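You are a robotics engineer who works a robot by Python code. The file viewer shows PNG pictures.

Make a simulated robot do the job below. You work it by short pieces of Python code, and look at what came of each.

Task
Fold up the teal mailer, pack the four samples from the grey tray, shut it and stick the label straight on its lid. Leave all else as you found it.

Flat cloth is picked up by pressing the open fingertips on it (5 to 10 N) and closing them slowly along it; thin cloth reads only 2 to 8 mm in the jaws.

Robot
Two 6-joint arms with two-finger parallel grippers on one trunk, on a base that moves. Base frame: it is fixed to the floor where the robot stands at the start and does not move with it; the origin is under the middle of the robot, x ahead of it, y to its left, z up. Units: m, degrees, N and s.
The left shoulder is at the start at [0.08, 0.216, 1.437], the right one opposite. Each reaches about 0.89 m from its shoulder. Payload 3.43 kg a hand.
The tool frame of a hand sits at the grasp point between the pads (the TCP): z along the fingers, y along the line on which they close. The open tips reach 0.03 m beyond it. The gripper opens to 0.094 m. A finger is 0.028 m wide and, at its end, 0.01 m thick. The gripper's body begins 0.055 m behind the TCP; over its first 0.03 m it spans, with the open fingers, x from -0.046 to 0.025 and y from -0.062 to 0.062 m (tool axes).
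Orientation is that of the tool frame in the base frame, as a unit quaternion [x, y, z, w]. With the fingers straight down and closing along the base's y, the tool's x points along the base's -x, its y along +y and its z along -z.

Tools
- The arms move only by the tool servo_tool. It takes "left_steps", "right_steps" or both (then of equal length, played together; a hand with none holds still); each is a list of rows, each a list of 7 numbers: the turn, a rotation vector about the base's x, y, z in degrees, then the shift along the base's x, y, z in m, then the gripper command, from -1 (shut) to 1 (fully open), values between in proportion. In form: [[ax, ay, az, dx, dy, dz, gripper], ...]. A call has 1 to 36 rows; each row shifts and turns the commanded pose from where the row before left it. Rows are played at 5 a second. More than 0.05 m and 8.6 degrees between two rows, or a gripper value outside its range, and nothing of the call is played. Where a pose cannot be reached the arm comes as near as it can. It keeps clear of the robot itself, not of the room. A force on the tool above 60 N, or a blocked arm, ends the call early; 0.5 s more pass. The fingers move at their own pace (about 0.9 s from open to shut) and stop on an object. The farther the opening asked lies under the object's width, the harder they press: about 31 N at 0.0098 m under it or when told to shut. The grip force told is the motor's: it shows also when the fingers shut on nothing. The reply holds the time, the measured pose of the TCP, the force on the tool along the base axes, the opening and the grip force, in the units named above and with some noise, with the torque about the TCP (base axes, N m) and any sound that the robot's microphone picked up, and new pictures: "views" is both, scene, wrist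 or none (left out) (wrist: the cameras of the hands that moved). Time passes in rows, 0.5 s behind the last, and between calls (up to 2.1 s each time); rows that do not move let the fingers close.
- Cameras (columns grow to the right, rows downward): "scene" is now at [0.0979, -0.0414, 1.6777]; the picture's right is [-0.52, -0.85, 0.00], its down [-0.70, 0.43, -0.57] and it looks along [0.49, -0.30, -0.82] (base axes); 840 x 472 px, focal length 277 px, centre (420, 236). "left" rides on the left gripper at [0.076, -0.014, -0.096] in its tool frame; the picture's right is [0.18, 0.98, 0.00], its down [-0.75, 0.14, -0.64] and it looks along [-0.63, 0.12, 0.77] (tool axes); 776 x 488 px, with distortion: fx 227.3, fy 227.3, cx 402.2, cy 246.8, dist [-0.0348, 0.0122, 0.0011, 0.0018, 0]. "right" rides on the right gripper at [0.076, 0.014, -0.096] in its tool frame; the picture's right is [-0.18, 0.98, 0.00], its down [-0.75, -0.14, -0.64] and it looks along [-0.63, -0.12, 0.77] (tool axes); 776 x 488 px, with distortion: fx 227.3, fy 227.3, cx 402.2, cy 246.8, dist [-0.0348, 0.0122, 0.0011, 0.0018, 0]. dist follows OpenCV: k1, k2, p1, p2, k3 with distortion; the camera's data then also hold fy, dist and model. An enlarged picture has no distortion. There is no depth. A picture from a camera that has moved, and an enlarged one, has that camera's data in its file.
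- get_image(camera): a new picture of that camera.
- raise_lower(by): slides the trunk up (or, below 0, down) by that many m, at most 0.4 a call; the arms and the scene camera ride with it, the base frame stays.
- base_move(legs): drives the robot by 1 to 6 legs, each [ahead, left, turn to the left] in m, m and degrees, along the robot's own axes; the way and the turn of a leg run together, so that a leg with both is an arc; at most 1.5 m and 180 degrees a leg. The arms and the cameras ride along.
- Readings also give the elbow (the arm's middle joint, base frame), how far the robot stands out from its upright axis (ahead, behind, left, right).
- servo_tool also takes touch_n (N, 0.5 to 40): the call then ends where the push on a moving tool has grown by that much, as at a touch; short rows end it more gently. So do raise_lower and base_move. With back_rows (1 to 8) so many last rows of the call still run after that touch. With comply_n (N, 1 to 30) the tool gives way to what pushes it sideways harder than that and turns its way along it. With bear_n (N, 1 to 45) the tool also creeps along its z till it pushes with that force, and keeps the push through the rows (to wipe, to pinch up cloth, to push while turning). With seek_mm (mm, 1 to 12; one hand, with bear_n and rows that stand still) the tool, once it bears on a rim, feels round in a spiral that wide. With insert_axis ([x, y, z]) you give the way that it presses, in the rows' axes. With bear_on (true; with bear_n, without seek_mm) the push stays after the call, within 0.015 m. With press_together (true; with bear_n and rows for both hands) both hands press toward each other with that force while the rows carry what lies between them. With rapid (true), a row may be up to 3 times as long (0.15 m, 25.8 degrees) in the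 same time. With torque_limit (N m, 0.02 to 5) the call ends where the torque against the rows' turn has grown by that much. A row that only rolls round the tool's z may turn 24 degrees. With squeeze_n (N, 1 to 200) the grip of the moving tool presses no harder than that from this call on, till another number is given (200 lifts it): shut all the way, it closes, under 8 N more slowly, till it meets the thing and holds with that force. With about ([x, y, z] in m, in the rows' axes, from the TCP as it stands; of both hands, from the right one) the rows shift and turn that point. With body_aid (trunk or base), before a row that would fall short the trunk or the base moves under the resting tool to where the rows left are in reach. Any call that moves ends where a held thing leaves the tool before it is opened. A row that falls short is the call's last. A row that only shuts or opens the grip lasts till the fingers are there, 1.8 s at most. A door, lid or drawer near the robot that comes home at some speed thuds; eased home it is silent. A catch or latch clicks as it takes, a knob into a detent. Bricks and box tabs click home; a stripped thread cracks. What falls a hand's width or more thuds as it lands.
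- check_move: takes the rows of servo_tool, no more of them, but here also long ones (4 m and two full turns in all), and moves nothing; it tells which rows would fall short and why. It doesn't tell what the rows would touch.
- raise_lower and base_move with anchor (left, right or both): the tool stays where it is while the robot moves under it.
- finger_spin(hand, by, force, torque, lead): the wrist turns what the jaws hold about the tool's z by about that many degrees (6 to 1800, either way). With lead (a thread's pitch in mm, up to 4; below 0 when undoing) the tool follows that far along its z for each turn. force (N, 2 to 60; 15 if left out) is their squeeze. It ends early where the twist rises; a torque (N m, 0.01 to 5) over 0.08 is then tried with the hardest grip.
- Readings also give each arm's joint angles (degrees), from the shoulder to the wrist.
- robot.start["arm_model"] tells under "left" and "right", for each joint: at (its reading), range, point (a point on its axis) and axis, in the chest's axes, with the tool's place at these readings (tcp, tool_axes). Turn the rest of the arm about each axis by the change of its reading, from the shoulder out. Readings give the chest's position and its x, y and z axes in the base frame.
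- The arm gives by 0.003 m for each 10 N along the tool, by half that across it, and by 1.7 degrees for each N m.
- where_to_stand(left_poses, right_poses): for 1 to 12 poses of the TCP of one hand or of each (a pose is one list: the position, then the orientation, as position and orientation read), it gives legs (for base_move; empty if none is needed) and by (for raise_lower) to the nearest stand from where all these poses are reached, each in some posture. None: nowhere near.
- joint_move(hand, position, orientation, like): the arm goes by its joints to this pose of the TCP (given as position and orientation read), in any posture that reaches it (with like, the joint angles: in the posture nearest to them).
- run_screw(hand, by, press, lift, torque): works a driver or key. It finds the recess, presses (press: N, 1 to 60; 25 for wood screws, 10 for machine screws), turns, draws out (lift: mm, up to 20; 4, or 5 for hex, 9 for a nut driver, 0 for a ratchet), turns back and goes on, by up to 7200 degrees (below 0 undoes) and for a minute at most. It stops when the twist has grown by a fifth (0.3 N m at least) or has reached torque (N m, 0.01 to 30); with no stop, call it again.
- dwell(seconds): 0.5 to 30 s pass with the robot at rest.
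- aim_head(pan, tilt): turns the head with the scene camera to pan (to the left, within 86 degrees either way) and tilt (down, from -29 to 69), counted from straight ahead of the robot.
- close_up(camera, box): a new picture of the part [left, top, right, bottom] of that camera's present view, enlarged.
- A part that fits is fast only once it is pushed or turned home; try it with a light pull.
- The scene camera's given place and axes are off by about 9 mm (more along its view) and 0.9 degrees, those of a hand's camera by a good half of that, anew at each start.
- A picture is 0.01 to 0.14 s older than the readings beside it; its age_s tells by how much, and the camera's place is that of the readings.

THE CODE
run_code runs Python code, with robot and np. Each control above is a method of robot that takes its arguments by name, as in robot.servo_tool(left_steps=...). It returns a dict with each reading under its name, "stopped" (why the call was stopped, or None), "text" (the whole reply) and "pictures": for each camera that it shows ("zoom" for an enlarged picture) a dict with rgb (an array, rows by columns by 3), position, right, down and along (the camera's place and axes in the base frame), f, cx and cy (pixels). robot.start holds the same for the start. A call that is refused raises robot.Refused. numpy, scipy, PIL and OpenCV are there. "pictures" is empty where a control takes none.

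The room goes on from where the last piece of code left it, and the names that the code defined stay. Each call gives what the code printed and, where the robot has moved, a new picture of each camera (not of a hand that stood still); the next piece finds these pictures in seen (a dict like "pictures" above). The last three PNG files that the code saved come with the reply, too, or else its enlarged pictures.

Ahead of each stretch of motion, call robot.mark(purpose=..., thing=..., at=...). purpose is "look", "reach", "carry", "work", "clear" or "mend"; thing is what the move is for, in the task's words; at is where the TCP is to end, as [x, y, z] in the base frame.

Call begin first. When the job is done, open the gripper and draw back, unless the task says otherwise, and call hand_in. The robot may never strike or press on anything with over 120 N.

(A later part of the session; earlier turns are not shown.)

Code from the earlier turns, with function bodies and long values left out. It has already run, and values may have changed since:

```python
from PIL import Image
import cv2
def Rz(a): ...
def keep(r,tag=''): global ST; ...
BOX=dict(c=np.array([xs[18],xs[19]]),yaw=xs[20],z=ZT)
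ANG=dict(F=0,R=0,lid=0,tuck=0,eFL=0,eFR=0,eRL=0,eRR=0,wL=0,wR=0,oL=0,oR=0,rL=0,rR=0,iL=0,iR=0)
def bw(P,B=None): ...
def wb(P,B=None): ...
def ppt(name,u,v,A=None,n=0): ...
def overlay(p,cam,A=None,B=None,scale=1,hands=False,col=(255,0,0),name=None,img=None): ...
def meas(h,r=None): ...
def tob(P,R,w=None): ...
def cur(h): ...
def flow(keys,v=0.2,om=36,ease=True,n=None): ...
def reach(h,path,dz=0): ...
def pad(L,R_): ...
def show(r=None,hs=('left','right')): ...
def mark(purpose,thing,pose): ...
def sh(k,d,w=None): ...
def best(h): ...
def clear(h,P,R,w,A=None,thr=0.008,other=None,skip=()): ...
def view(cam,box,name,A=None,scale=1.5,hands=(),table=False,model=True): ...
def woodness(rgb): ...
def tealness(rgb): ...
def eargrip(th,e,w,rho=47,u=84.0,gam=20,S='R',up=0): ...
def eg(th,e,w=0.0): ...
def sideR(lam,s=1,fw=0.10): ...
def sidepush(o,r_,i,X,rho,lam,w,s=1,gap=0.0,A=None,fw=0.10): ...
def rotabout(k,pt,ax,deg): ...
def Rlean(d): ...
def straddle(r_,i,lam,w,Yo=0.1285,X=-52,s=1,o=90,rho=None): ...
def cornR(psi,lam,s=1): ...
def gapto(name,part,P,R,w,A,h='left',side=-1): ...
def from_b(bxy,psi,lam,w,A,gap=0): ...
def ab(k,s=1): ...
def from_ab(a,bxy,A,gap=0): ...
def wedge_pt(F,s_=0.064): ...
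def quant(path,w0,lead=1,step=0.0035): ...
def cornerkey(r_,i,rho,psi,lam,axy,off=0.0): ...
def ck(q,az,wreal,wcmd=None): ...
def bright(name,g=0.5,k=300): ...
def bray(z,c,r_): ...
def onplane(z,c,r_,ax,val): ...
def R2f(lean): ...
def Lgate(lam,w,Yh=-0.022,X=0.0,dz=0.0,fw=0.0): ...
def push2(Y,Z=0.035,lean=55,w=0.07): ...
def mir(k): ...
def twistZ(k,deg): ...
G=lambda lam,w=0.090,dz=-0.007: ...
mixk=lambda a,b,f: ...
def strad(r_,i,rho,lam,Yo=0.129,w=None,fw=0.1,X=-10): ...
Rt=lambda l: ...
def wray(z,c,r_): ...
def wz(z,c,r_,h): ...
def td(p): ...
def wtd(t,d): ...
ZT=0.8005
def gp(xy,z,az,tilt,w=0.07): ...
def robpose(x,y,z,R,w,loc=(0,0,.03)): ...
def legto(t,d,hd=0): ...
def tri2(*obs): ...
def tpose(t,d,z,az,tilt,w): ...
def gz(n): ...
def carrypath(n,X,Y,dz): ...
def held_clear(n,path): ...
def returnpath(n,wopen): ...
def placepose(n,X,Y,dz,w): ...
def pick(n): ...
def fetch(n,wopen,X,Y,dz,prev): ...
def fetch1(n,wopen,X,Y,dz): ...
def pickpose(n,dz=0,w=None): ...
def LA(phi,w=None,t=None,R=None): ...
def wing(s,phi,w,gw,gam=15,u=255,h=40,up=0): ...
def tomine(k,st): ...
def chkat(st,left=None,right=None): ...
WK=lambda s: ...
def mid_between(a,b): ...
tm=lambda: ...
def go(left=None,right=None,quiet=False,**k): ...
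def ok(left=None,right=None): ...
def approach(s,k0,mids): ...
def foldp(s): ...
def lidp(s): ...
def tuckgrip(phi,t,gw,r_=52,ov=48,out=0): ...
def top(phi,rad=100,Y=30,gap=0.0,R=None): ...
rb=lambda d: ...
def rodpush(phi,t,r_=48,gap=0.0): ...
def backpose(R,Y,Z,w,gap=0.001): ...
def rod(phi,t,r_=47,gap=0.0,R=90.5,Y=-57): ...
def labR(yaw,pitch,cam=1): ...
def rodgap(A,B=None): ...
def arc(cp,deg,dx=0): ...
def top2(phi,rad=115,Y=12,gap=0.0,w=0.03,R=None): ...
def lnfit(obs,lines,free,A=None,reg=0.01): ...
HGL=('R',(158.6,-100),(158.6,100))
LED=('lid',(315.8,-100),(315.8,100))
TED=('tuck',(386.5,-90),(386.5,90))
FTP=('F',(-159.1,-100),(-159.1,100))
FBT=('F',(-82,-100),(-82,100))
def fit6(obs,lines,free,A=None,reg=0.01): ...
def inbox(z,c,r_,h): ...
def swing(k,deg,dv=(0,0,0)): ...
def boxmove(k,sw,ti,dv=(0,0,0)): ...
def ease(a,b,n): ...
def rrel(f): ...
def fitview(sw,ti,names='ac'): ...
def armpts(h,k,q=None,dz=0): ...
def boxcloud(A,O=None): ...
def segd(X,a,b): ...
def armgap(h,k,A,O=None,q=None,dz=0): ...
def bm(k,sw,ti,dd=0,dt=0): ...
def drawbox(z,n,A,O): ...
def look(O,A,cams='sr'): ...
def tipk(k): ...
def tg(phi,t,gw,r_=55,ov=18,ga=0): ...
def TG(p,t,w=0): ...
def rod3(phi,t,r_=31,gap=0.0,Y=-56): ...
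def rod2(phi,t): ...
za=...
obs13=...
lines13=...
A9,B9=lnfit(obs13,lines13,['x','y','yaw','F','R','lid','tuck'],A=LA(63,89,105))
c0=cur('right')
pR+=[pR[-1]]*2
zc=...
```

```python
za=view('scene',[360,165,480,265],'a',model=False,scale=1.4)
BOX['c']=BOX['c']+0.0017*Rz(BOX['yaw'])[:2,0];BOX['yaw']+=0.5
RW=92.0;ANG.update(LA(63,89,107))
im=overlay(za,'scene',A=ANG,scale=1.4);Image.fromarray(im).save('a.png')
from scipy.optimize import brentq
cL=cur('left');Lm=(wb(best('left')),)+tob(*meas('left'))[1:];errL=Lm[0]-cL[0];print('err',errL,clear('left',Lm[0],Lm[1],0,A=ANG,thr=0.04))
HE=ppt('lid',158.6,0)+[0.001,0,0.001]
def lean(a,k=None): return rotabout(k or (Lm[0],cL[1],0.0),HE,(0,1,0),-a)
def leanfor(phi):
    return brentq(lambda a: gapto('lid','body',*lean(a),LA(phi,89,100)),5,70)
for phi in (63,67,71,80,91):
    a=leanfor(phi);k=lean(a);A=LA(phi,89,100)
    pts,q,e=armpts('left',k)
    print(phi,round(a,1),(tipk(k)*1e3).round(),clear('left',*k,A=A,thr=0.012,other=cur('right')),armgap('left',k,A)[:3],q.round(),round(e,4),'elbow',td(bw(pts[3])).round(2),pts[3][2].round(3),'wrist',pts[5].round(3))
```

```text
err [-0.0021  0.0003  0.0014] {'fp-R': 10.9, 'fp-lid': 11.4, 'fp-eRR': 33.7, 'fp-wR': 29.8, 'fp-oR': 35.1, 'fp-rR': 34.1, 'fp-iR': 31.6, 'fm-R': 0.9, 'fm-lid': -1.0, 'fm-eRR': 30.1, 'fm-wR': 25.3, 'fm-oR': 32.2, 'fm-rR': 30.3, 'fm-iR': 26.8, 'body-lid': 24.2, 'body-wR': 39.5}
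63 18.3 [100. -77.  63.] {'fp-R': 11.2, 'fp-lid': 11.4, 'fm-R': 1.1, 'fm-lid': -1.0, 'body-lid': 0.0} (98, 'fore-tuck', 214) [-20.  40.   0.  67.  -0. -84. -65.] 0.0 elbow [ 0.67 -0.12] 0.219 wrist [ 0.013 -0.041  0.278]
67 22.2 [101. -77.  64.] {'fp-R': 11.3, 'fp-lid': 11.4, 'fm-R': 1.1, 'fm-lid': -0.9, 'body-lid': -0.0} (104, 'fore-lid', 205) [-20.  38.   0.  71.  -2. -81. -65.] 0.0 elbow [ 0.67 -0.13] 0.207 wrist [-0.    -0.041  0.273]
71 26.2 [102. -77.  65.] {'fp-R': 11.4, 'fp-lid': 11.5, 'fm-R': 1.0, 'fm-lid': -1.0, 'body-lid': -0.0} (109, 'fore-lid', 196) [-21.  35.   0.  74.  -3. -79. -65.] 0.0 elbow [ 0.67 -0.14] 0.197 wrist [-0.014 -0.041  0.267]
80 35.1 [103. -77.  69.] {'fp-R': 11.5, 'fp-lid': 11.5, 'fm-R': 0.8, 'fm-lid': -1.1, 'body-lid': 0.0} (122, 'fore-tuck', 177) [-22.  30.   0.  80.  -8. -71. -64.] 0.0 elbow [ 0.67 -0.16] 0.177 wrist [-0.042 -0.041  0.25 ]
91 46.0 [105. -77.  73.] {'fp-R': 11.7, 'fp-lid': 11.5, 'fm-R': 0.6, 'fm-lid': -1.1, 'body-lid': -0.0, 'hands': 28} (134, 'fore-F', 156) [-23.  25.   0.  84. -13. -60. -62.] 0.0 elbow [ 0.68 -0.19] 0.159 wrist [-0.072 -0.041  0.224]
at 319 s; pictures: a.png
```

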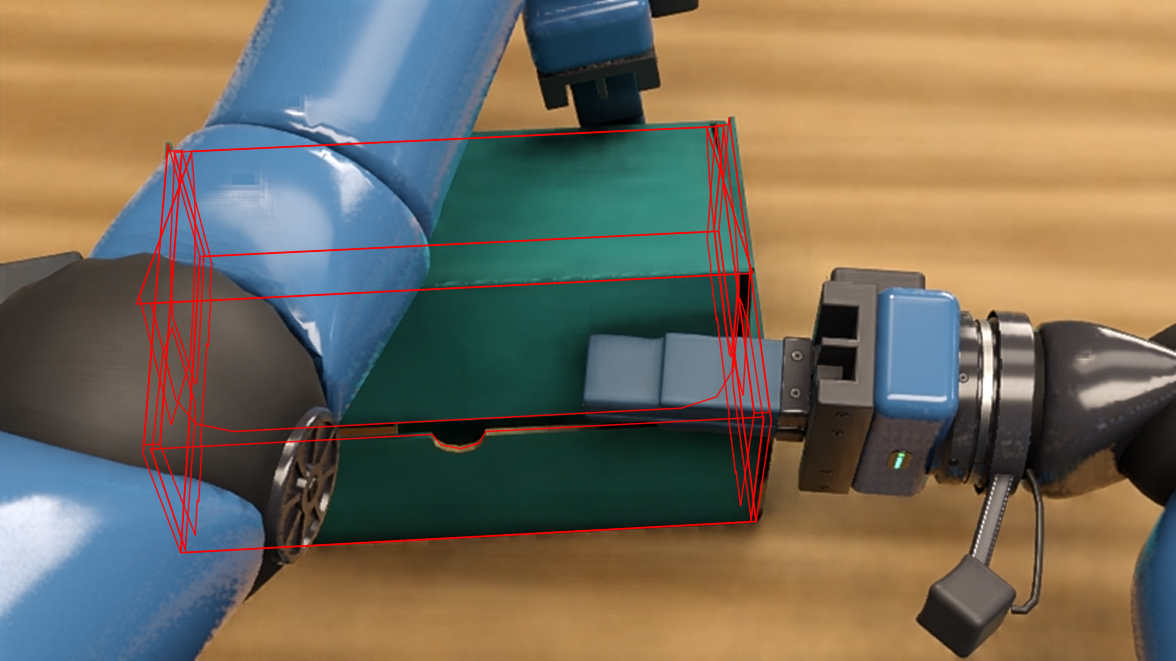

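```python
def LN(a,up=0.0): 
    k=lean(a);f=min(1,a/18);return sh(k,-errL+np.array([0.0008,0,0.0012+up])*f)
pL=[LN(a) for a in (2.5,8,13.5,18,21,23,24)]
cR=cur('right');pR=[cR]*4+[sh(cR,(-0.0003,0,-0.001)),sh(cR,(-0.0008,0,-0.003)),sh(cR,(-0.0012,0,-0.004))]
mark('work','lid of the teal mailer',pL[-1])
if ok(left=pL,right=pR):
    go(left=pL,right=pR)
    Ax=LA(68,89,107)
    za=view('scene',[360,165,480,265],'a',A=Ax,scale=1.4)
    zc=view('right',[270,110,480,324],'c',A=Ax,scale=1.5);bright('c',0.7,270)
```

```text
every row is in reach
left tcp [ 88.6 -71.8  91.2] tip [102.4 -76.4  65. ] err [-1.8  1.4  0.5] [-0.2 -0.4 -0.1] w 0.0 fg 24.1 F [1.  0.5 2.5] M [-0.    0.05 -0.02]
right tcp [-88.9 -82.3 115.6] tip [-84.4 -52.7 115.3] err [-1.  -1.6  0.3] [-0.4  0.1  0.3] w 0.0 fg 24.7 F [-1.7  0.4  2.5] M [ 0.08 -0.01  0.04]
t 320.8 chest z 1.2722 stopped: None ["left joints allow a turn about the tool's z of: [100.0, -230.0]", "right joints allow a turn about the tool's z of: [180.0, -160.0]", 'stops so far: 1, the hardest at 82 N']
at 321 s; pictures: scene, right, left, a.png, c.png
```

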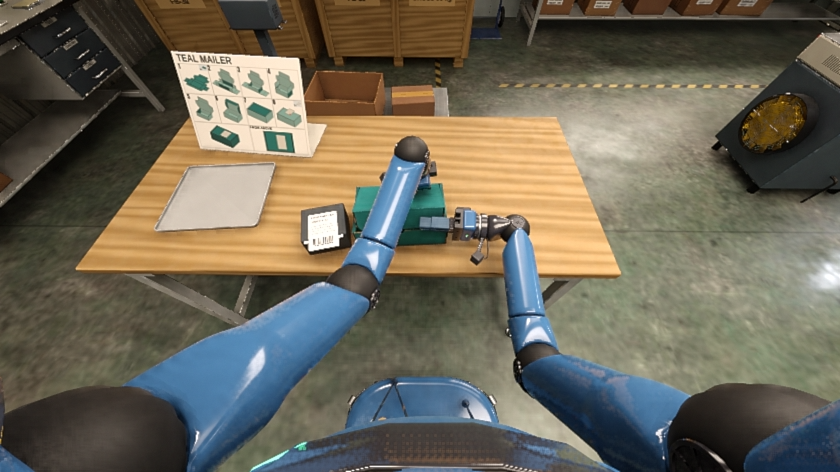

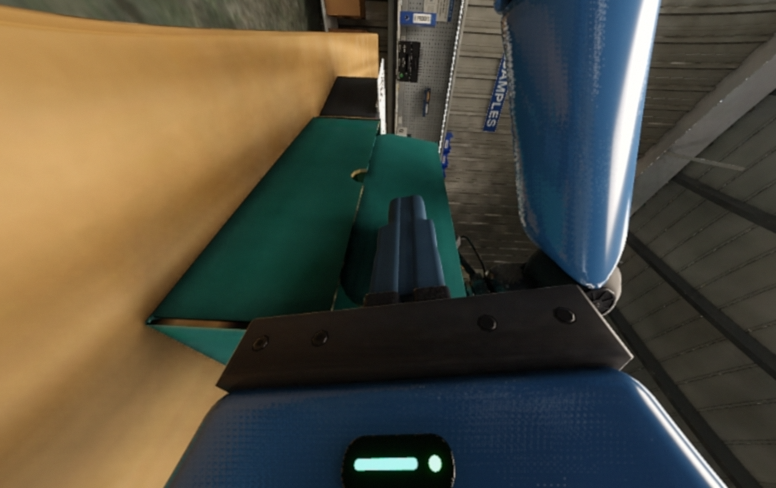

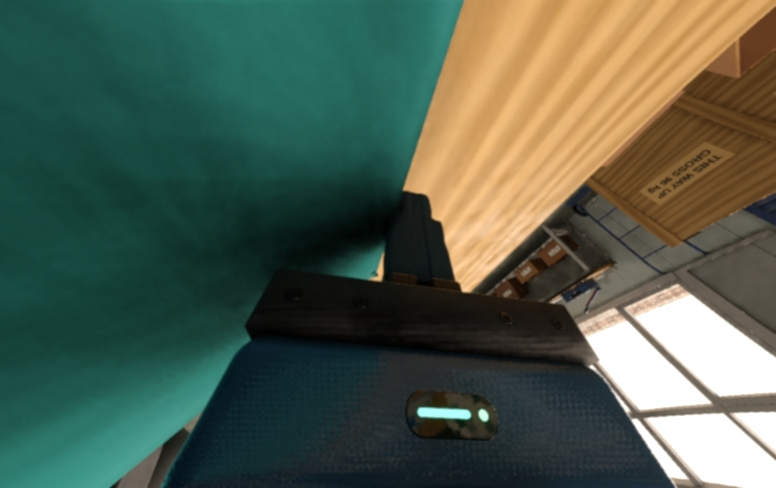

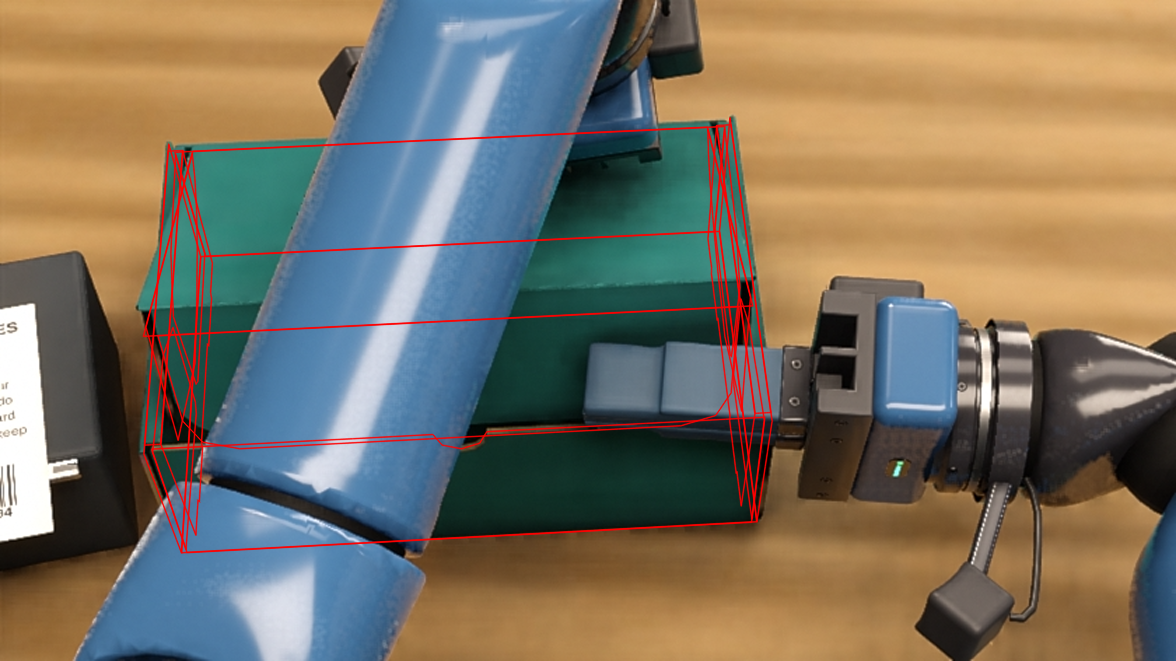

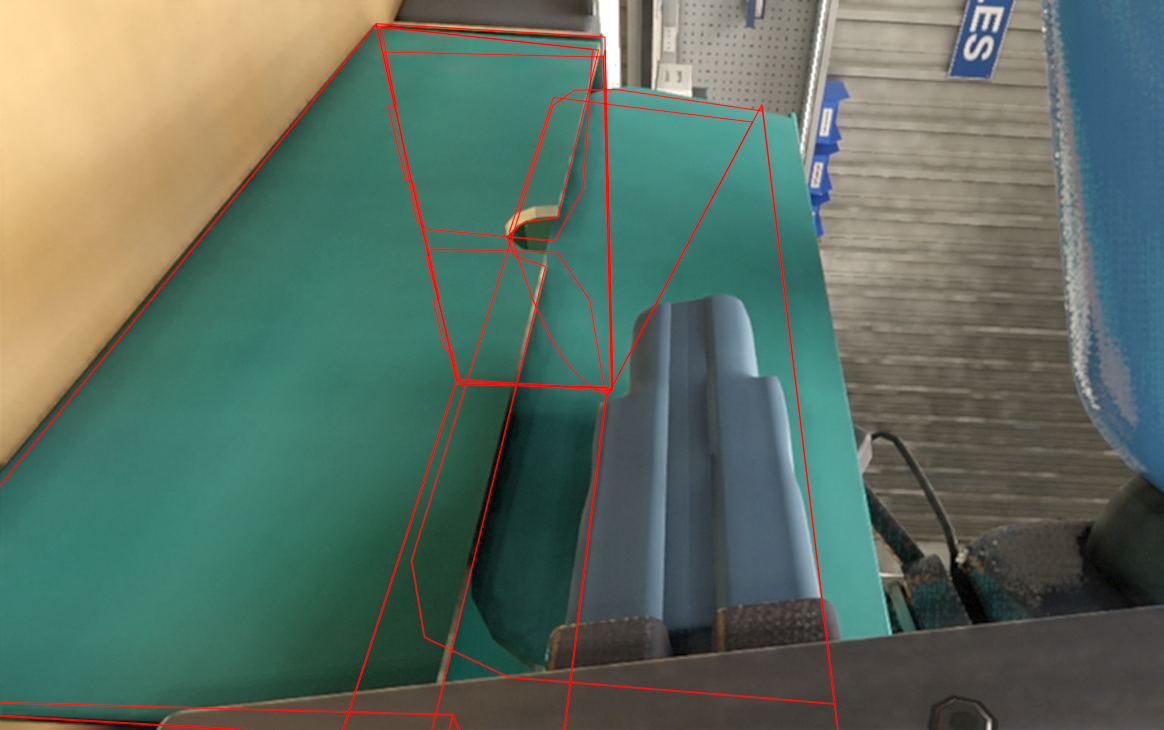

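```python
pL=[LN(a) for a in (25.5,28,30,31)]
cR=cur('right');pR=[cR,sh(cR,(0,0,-0.001)),sh(cR,(-0.0005,0,-0.002)),sh(cR,(-0.001,0,-0.003))]
mark('work','lid of the teal mailer',pL[-1])
if ok(left=pL,right=pR):
    go(left=pL,right=pR)
    Ax=LA(70,89,107)
    za=view('scene',[360,165,480,265],'a',A=Ax,scale=1.4)
    zc=view('right',[270,110,480,324],'c',A=Ax,scale=1.5);bright('c',0.7,270)
```

```text
every row is in reach
left tcp [ 88.5 -72.3  91.7] tip [105.3 -76.8  67.2] err [-0.3  0.8  0.2] [ 0.4 -0.  -0.1] w 0.0 fg 23.8 F [3.2 0.5 4.6] M [ 0.14  0.27 -0.06]
right tcp [-90.1 -82.3 110.5] tip [-85.6 -52.6 110.1] err [-1.3 -1.6 -1.8] [-0.4  0.2  0.2] w 0.0 fg 24.5 F [-2.2 -0.4 -0.3] M [-0.02  0.01  0.04]
t 322.0 chest z 1.2722 stopped: None ["left joints allow a turn about the tool's z of: [100.0, -230.0]", "right joints allow a turn about the tool's z of: [180.0, -160.0]", 'stops so far: 1, the hardest at 82 N']
at 322 s; pictures: scene, right, left, a.png, c.png
```

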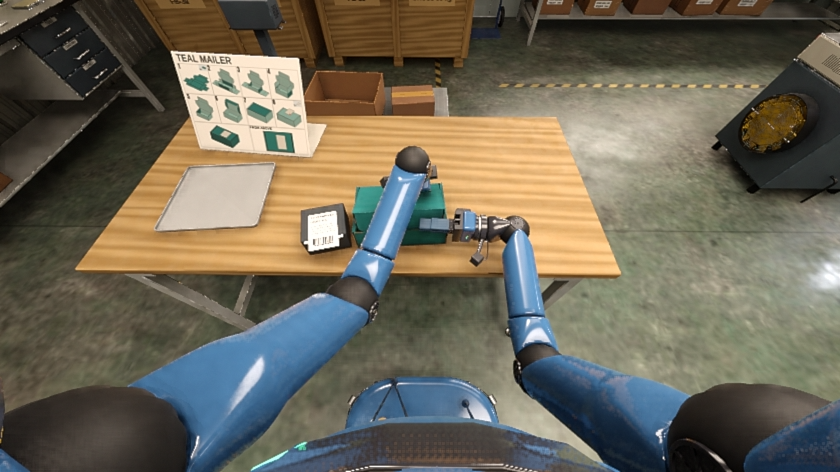

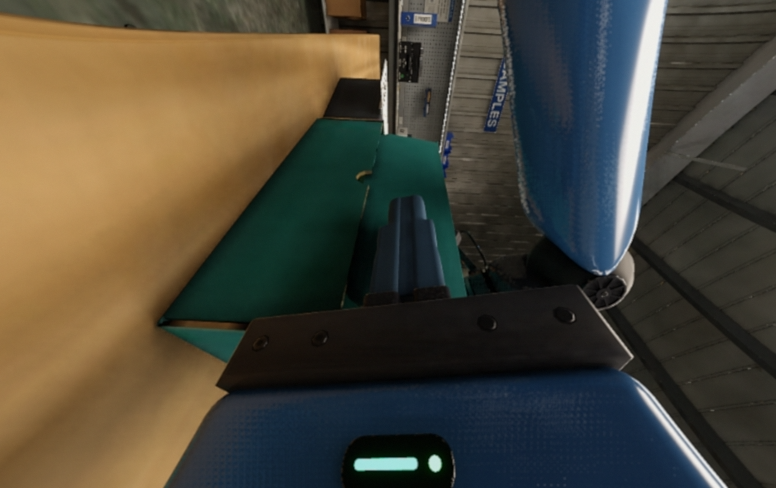

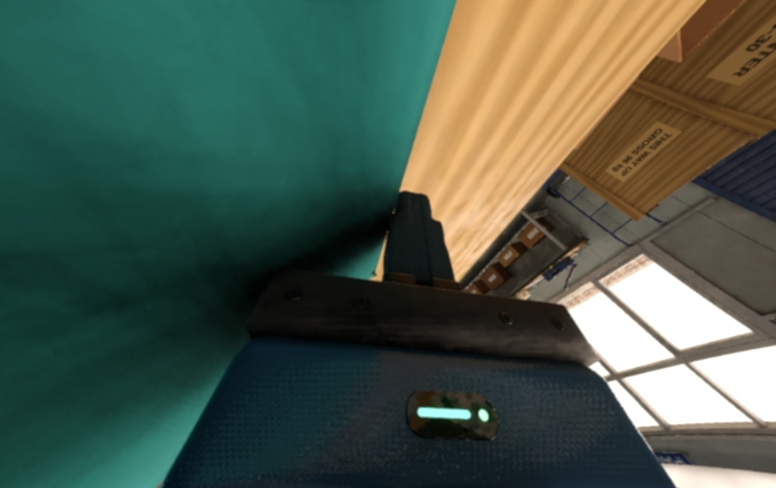

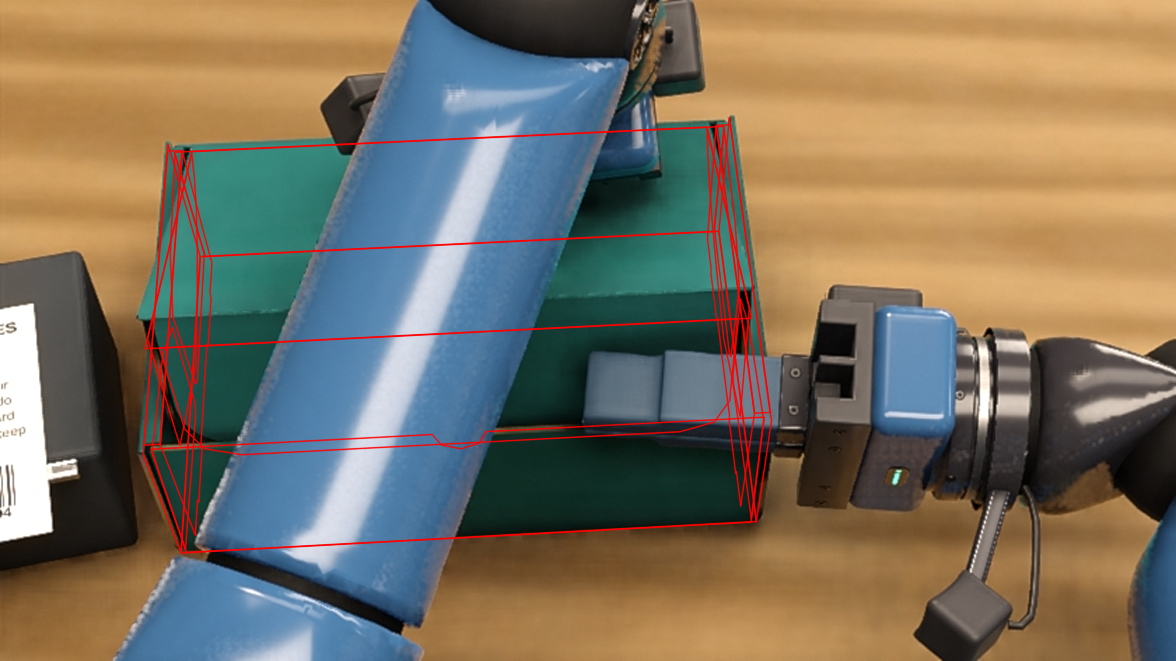

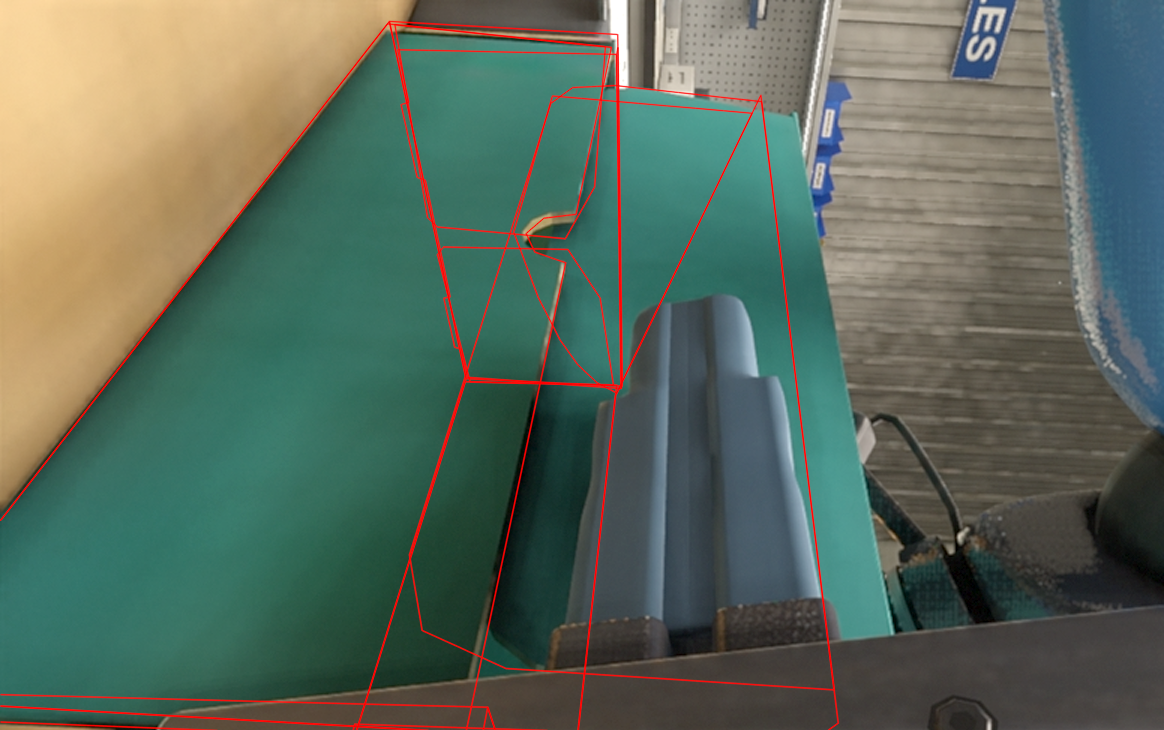

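```python
cR=cur('right')
pR=flow([cR,sh(cR,(-0.006,-0.001,0.001)),sh(cR,(-0.018,-0.02,0.004)),sh(cR,(-0.018,-0.06,0.008)),sh(cR,(-0.008,-0.095,0.01))],v=0.06)
als=ease(31,53.5,10);pL=[LN(a) for a in als]
print(len(pR))
L2,R2=pad(pL,pR)
for a,kl,kr in zip(als,L2,R2):
    A=LA(a+34.5,89,100);c=clear('left',sh(kl,errL)[0],kl[1],0,A=A,thr=0.02,other=kr);c={k:v for k,v in c.items() if not k.startswith('f')}
    print(round(a),c,armgap('left',kl,A)[:3],clear('right',*kr,A=A,thr=0.008))
k=LN(60);print(clear('left',sh(k,errL)[0],k[1],0,A=LA(91.7,89,88),thr=0.02),armgap('left',k,LA(91.7,89,88))[:3],reach('left',pL+[k]))
ok(left=pL,right=pR)
```

```text
11
32 {'body-lid': -1.1, 'cam-lid': 18.4} (95, 'fore-lid', 184) {'fp-tuck': 3.5, 'fm-tuck': -0.9}
35 {'body-lid': -1.2, 'cam-lid': 18.3} (98, 'fore-lid', 179) {'fm-tuck': 7.3}
37 {'body-lid': -1.2, 'cam-lid': 18.3} (101, 'fore-lid', 174) {}
40 {'body-lid': -1.2, 'cam-lid': 18.3} (104, 'fore-tuck', 169) {}
42 {'body-lid': -1.1, 'cam-lid': 18.2} (107, 'fore-tuck', 164) {}
45 {'body-lid': -1.2, 'cam-lid': 18.1} (109, 'fore-tuck', 159) {}
47 {'body-lid': -1.2, 'cam-lid': 18.1} (112, 'fore-lid', 154) {}
50 {'body-lid': -1.1, 'cam-lid': 18.0} (114, 'fore-lid', 149) {}
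52 {'body-lid': -1.2, 'cam-lid': 17.9} (116, 'fore-tuck', 145) {}
54 {'body-lid': -1.2, 'cam-lid': 17.9} (116, 'fore-tuck', 143) {}
{'fp-R': 13.2, 'fp-lid': 12.7, 'fm-R': -0.7, 'fm-lid': -1.0, 'body-lid': -1.2, 'cam-lid': 13.9} (106, 'fore-F', 131) {'bad': [], 'lo': array([-25.,  20.,  77., -24., -73., -65.]), 'hi': array([-21.,  32.,  84.,  -6., -44., -56.]), 'step': np.float64(8.0)}
every row is in reach
at 322 s; pictures: scene
```

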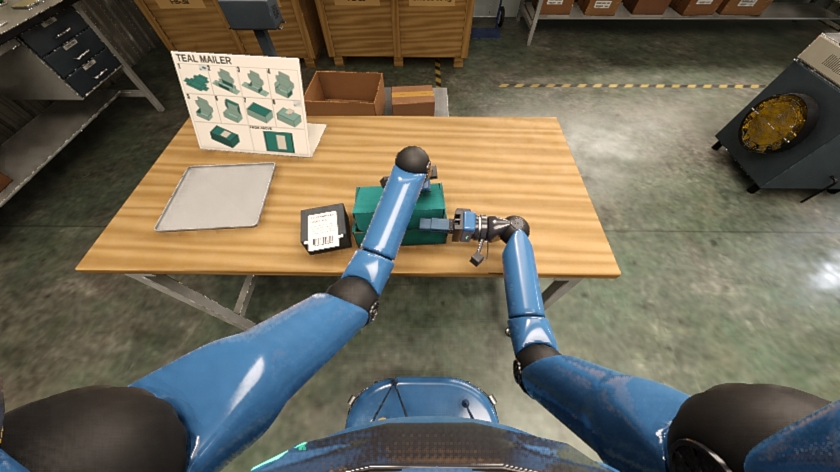

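```python
mark('work','lid of the teal mailer',pL[-1])
R_=[sh(cR,(-0.0005,0,-0.001))]+pR
if ok(left=pL,right=R_):
    go(left=pL,right=R_)
    Ax=LA(88,89,90)
    za=view('scene',[360,165,480,265],'a',A=Ax,scale=1.4)
    zc=view('right',[240,90,480,324],'c',A=Ax,scale=1.5);bright('c',0.7,270)
```

```text
every row is in reach
left tcp [ 82.  -72.4  96.2] tip [106.7 -76.9  79.9] err [-1.5  0.7  3.6] [0.3 0.3 0.1] w 0.0 fg 24.5 F [0.8 0.8 4.7] M [ 0.14  0.36 -0.09]
right tcp [ -98.1 -177.7  121.9] tip [ -93.5 -148.   121.5] err [-1.2 -2.  -0.4] [-0.4  0.1  0.2] w 0.0 fg 24.5 F [-0.4 -0.2  0.4] M [-0.04  0.02  0.01]
t 324.8 chest z 1.2722 stopped: None ["left joints allow a turn about the tool's z of: [110.0, -230.0]", "right joints allow a turn about the tool's z of: [170.0, -160.0]", 'stops so far: 1, the hardest at 82 N']
at 325 s; pictures: scene, right, left, a.png, c.png
```

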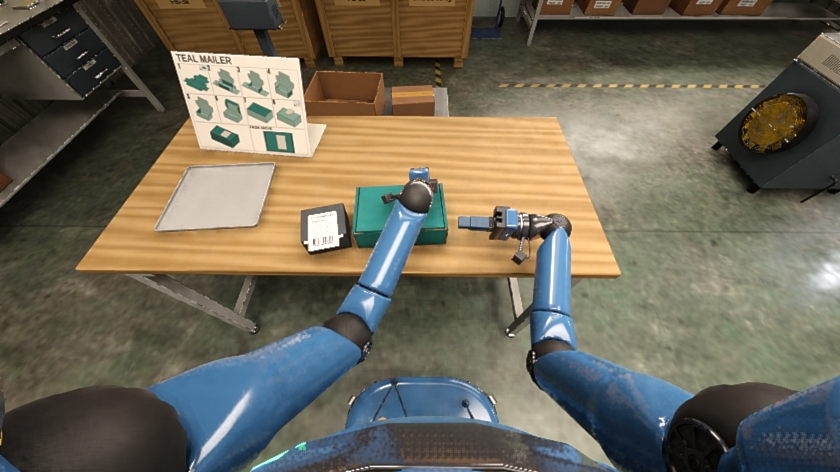

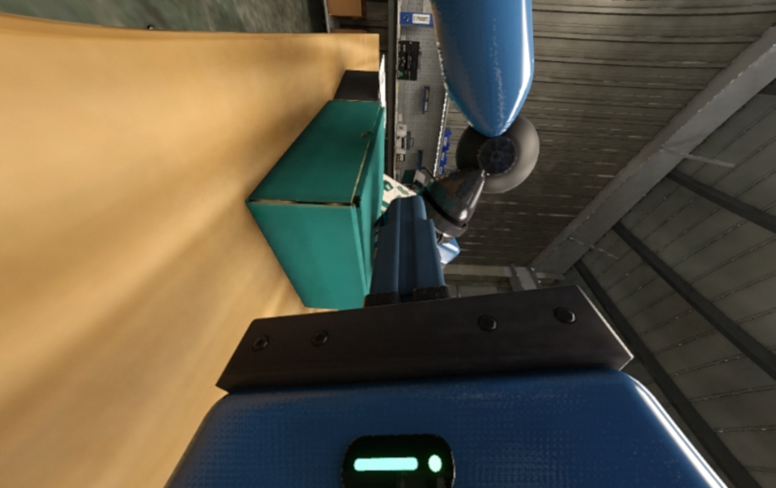

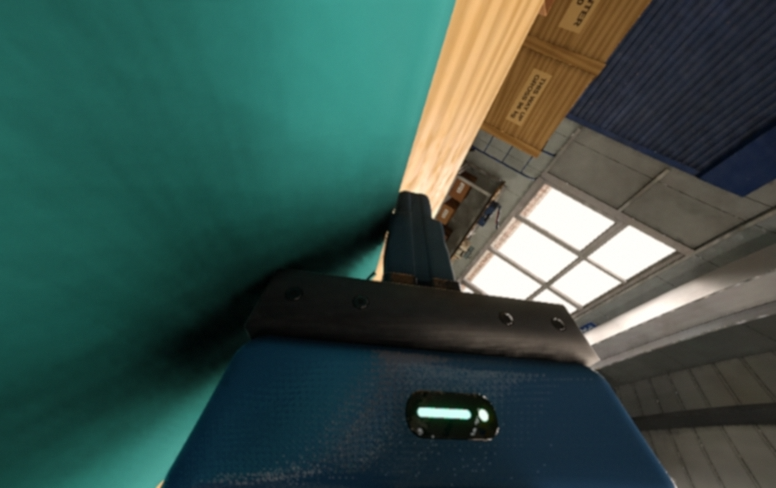

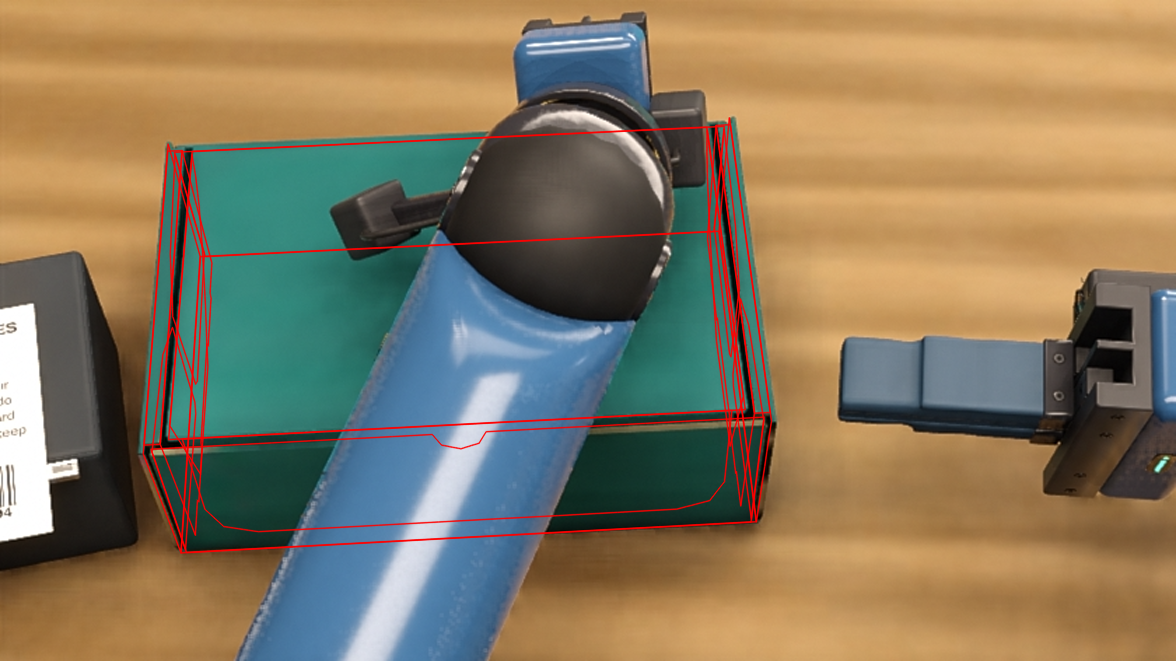

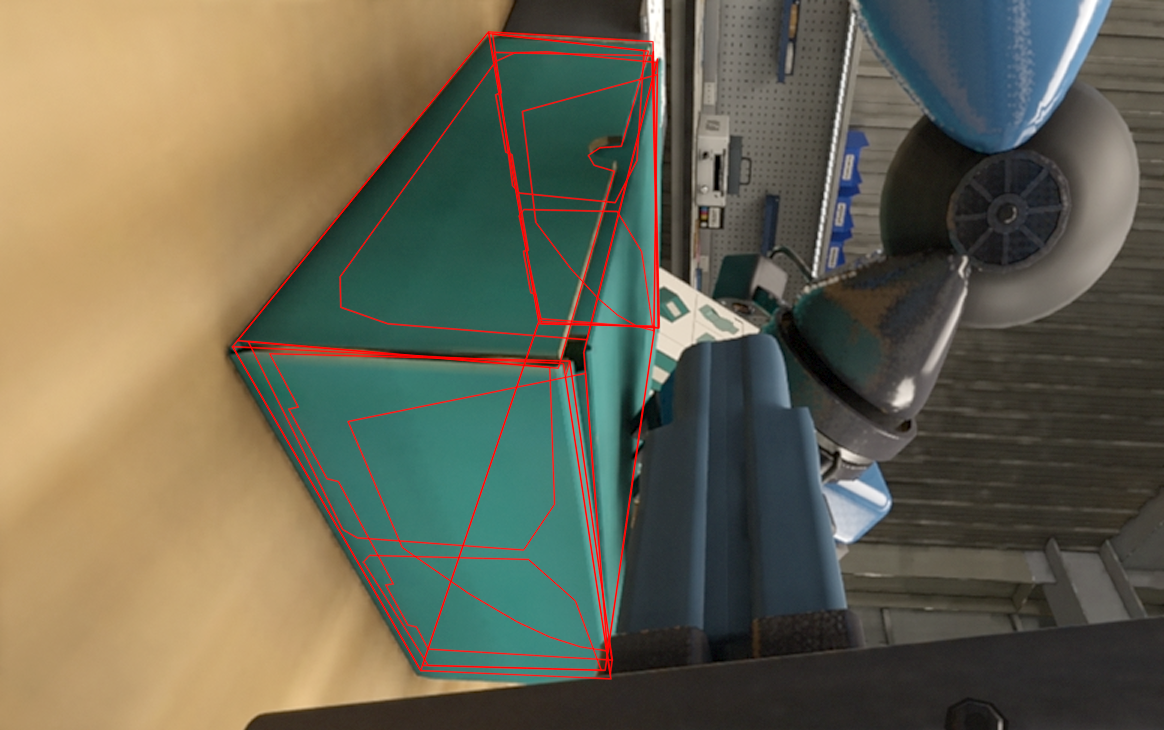

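```python
pL=[LN(55,-0.0005),LN(56.3,-0.001),LN(57.5,-0.002),LN(58.2,-0.0035),LN(58.6,-0.005),LN(58.6,-0.0065)]
mark('work','lid of the teal mailer (press home)',pL[-1])
if ok(left=pL):
    go(left=pL,touch_n=8)
    r=keep(robot.dwell(seconds=1.5));show()
    zc=view('right',[330,90,450,250],'c',A=LA(91,89,88),scale=1.5);bright('c',0.7,270)
```

```text
every row is in reach
left tcp [ 82.2 -73.4  95.9] tip [108.3 -77.9  81.7] err [0. 0. 0.] [0.3 0.8 0. ] w 0.0 fg 24.3 F [ 1.5 -0.4  5.3] M [0.15 0.34 0.02]
right tcp [ -98.4 -177.3  122. ] tip [ -93.8 -147.7  121.6] err [-1.5 -1.6 -0.3] [-0.4  0.1  0.2] w 0.0 fg 24.2 F [ 0.2  0.9 -0.1] M [0.01 0.   0.03]
t 326.5 chest z 1.2721 stopped: stopped in row 6 (left hand): the force on the tool changed by as much as was asked; the commanded pose now lies on the row's line, as far along as the tool got ["left joints allow a turn about the tool's z of: [110.0, -230.0]", 'stops so far: 1, the hardest at 82 N', "stopped in row 6 (left hand): the force on the tool changed by as much as was asked; the commanded pose now lies on the row's line, as far along as the tool got"]
left tcp [ 82.1 -73.4  95.7] tip [108.2 -77.9  81.5] err [-0.1 -0.  -0.2] [0.3 0.8 0. ] w 0.0 fg 24.4 F [ 0.3 -0.5  5.3] M [0.14 0.37 0.01]
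right tcp [ -98.3 -177.4  121.8] tip [ -93.7 -147.8  121.4] err [-1.4 -1.7 -0.5] [-0.4  0.1  0.2] w 0.0 fg 24.4 F [-0.2 -0.3 -0.3] M [0.   0.03 0.  ]
t 328.0 chest z 1.2722 stopped: None ['stops so far: 1, the hardest at 82 N']
at 328 s; pictures: scene, left, c.png
```

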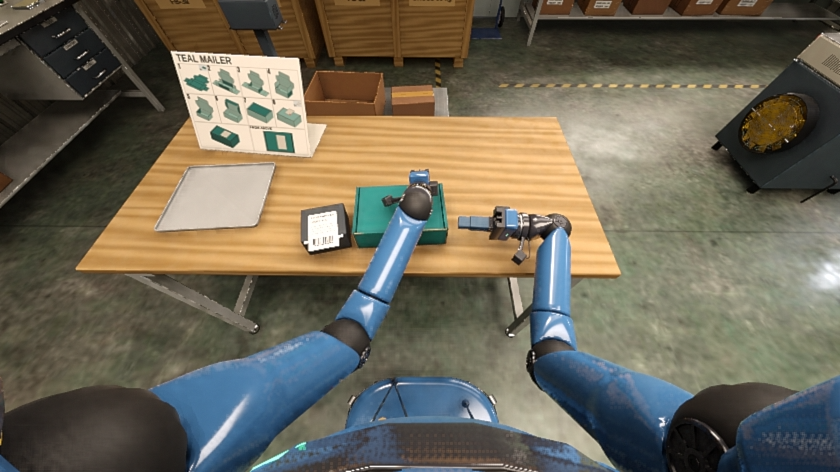

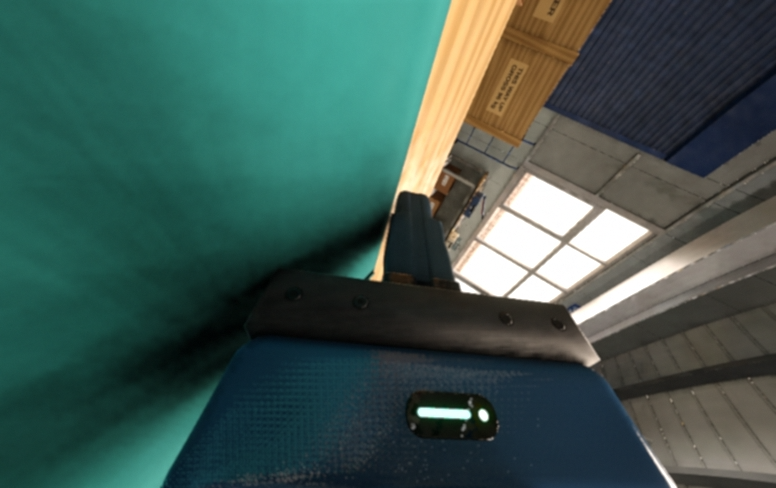

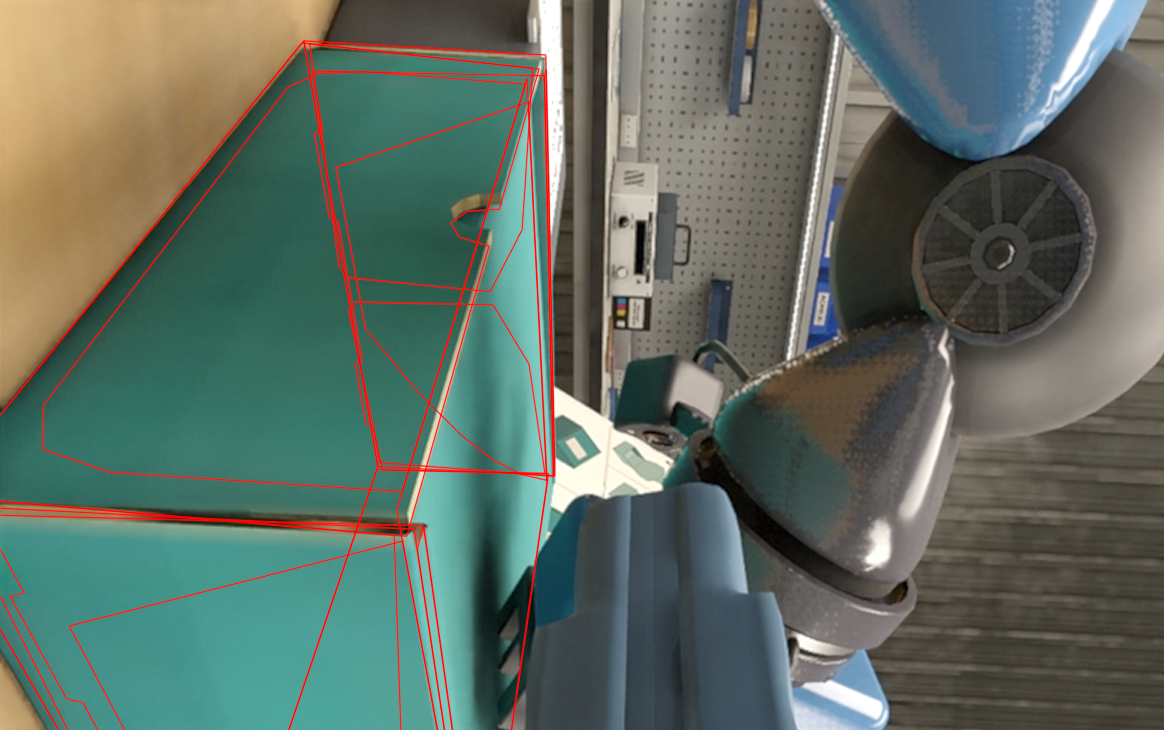

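```python
zl=view('scene',[285,195,365,260],'l',model=False,scale=1.6)
zk=view('scene',[195,110,315,165],'k',model=False,scale=1.6)
zr=view('right',[330,40,410,120],'r',model=False,scale=1.5)
```

```text
at 328 s; pictures: l.png, k.png, r.png
```

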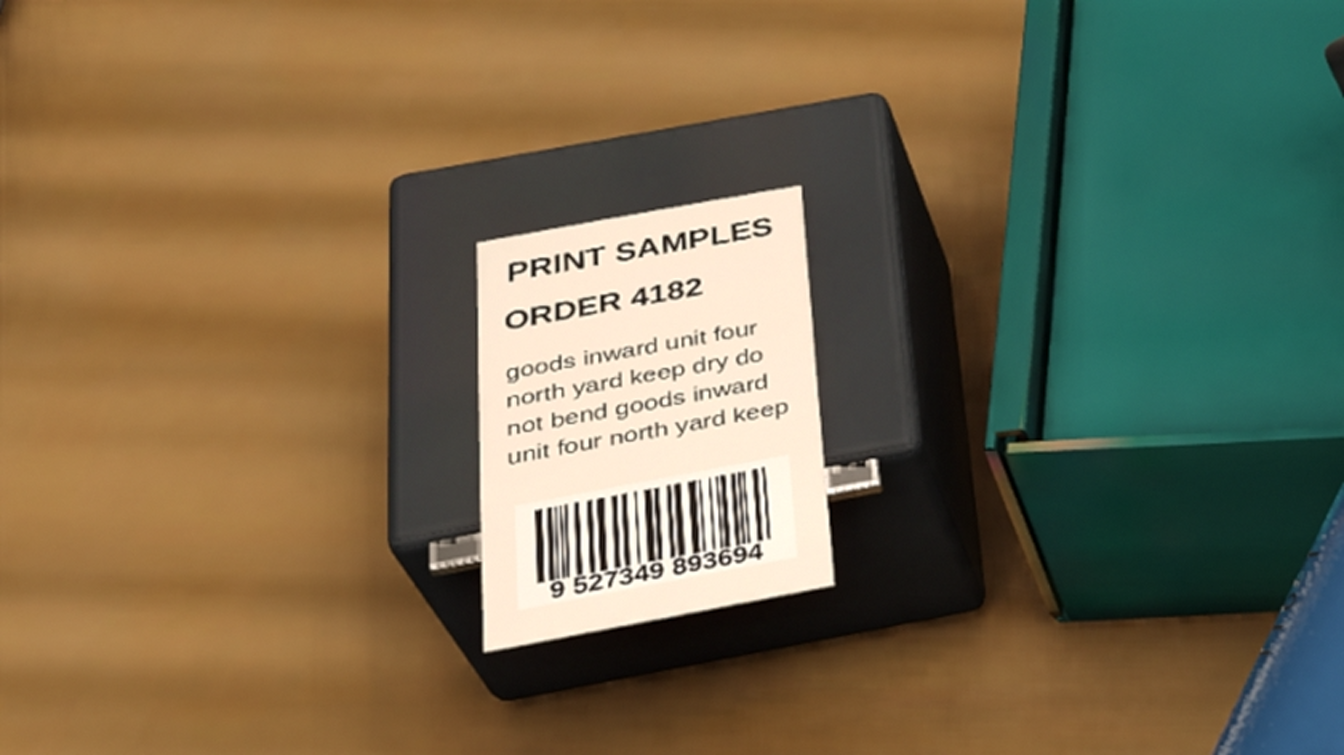

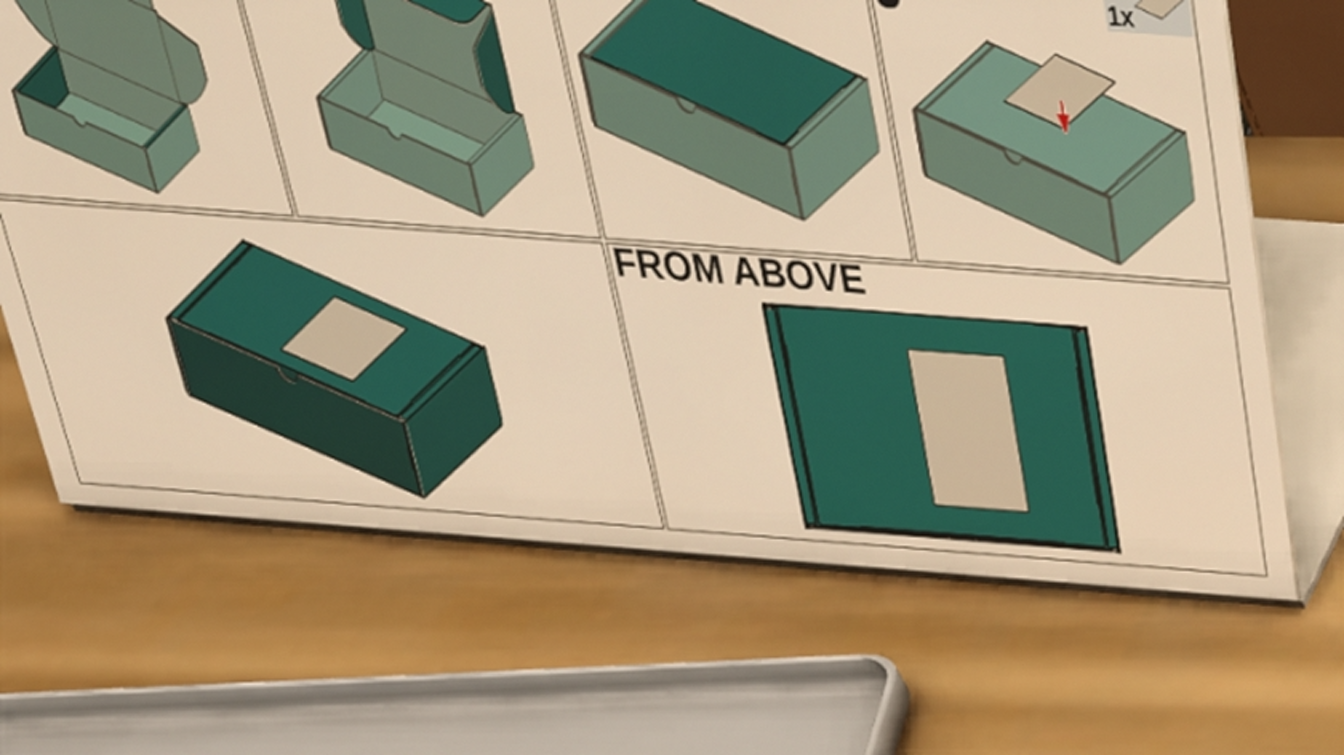

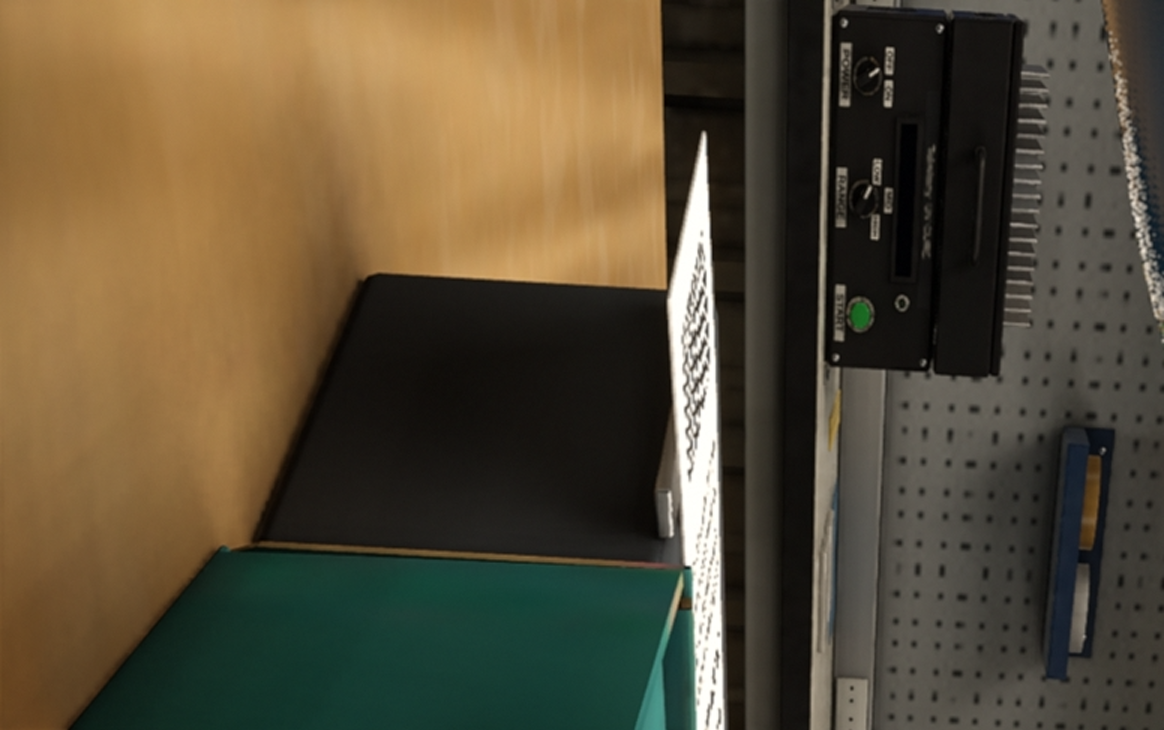

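```python
nl,e1=tri2((zl,484,652),(zr,704,131));nr,e2=tri2((zl,834,585),(zr,668,297));print(wb(nl)*1e3,wb(nr)*1e3,e1,e2,np.linalg.norm(nl-nr))
bar,e3=tri2((zl,882,488),(zr,668,490));print('bar',wb(bar)*1e3,e3)
ref,e4=tri2((zl,1006,446),(zr,684,570));print('F top left ref',wb(ref)*1e3,e4,ppt('F',-159.1,122.8)*1e3)
hz=(nl[2]+nr[2])/2
for h in (hz-0.004,hz,hz+0.004):
    C=np.array([wz(zl,*p,h) for p in ((484,652),(834,585),(802,186),(477,242))]);print(round(h-ZT,4),(wb(C)*1e3).round(1).tolist(),[round(np.linalg.norm(C[i]-C[(i+1)%4])*1e3,1) for i in range(4)])
C=wb(np.array([wz(zl,*p,hz) for p in ((484,652),(834,585),(802,186),(477,242))]))
ax=(C[2]+C[3]-C[0]-C[1]);ax/=np.linalg.norm(ax);LYAW=np.degrees(np.arctan2(ax[1],ax[0]));wv=C[0]+C[3]-C[1]-C[2];print(LYAW,np.degrees(np.arctan2(wv[1],wv[0]))-90)
LN0=(C[0]+C[1])/2;print('near mid',LN0,td(bw(LN0)),'bar along',(wb(bar)-LN0)@ax,'body edge',(wb(wz(zl,905,452,hz-0.001))-LN0)@ax,(wb(wz(zl,432,570,bar[2]))-LN0)@ax)
H=cv2.getPerspectiveTransform(np.float32([(764,304),(1087,327),(1120,551),(805,527)]),np.float32([(83,126.4),(83,-126.4),(-83,-126.4),(-83,126.4)]))
print(cv2.perspectiveTransform(np.float32([[(908,349),(1003,356),(1029,512),(934,505)]]),H))
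```

```text
[-123.802   234.4299   74.3381] [-111.6222  159.4833   74.2023] 0.000495750858802816 0.0002957274854216192 0.07592995348049869
bar [-86.1526 151.0752  73.9721] 0.0006402267062391531
F top left ref [-81.2174 122.4614  79.605 ] 0.00016918363633824235 [-78.5395 122.8     78.2223]
0.0703 [[-122.0, 236.1, 70.3], [-109.6, 160.7, 70.3], [3.5, 178.9, 70.3], [-8.6, 254.7, 70.3]] [np.float64(76.4), np.float64(114.5), np.float64(76.8), np.float64(115.0)]
0.0743 [[-124.3, 234.4, 74.3], [-112.0, 159.5, 74.3], [0.3, 177.5, 74.3], [-11.6, 252.9, 74.3]] [np.float64(76.0), np.float64(113.8), np.float64(76.3), np.float64(114.2)]
0.0783 [[-126.7, 232.7, 78.3], [-114.4, 158.2, 78.3], [-2.8, 176.2, 78.3], [-14.7, 251.1, 78.3]] [np.float64(75.5), np.float64(113.1), np.float64(75.9), np.float64(113.5)]
9.240207497081599 9.179846916226055
near mid [-0.1182  0.1969  0.0743] [0.7952 0.034 ] bar along 0.024240913175500815 body edge 0.03257900054712003 0.024040230616667466
[[[ 57.4369  17.8764]
  [ 57.3184 -56.665 ]
  [-58.3795 -57.8219]
  [-58.5094  18.078 ]]]
at 328 s; pictures: none, as the robot has not moved
```

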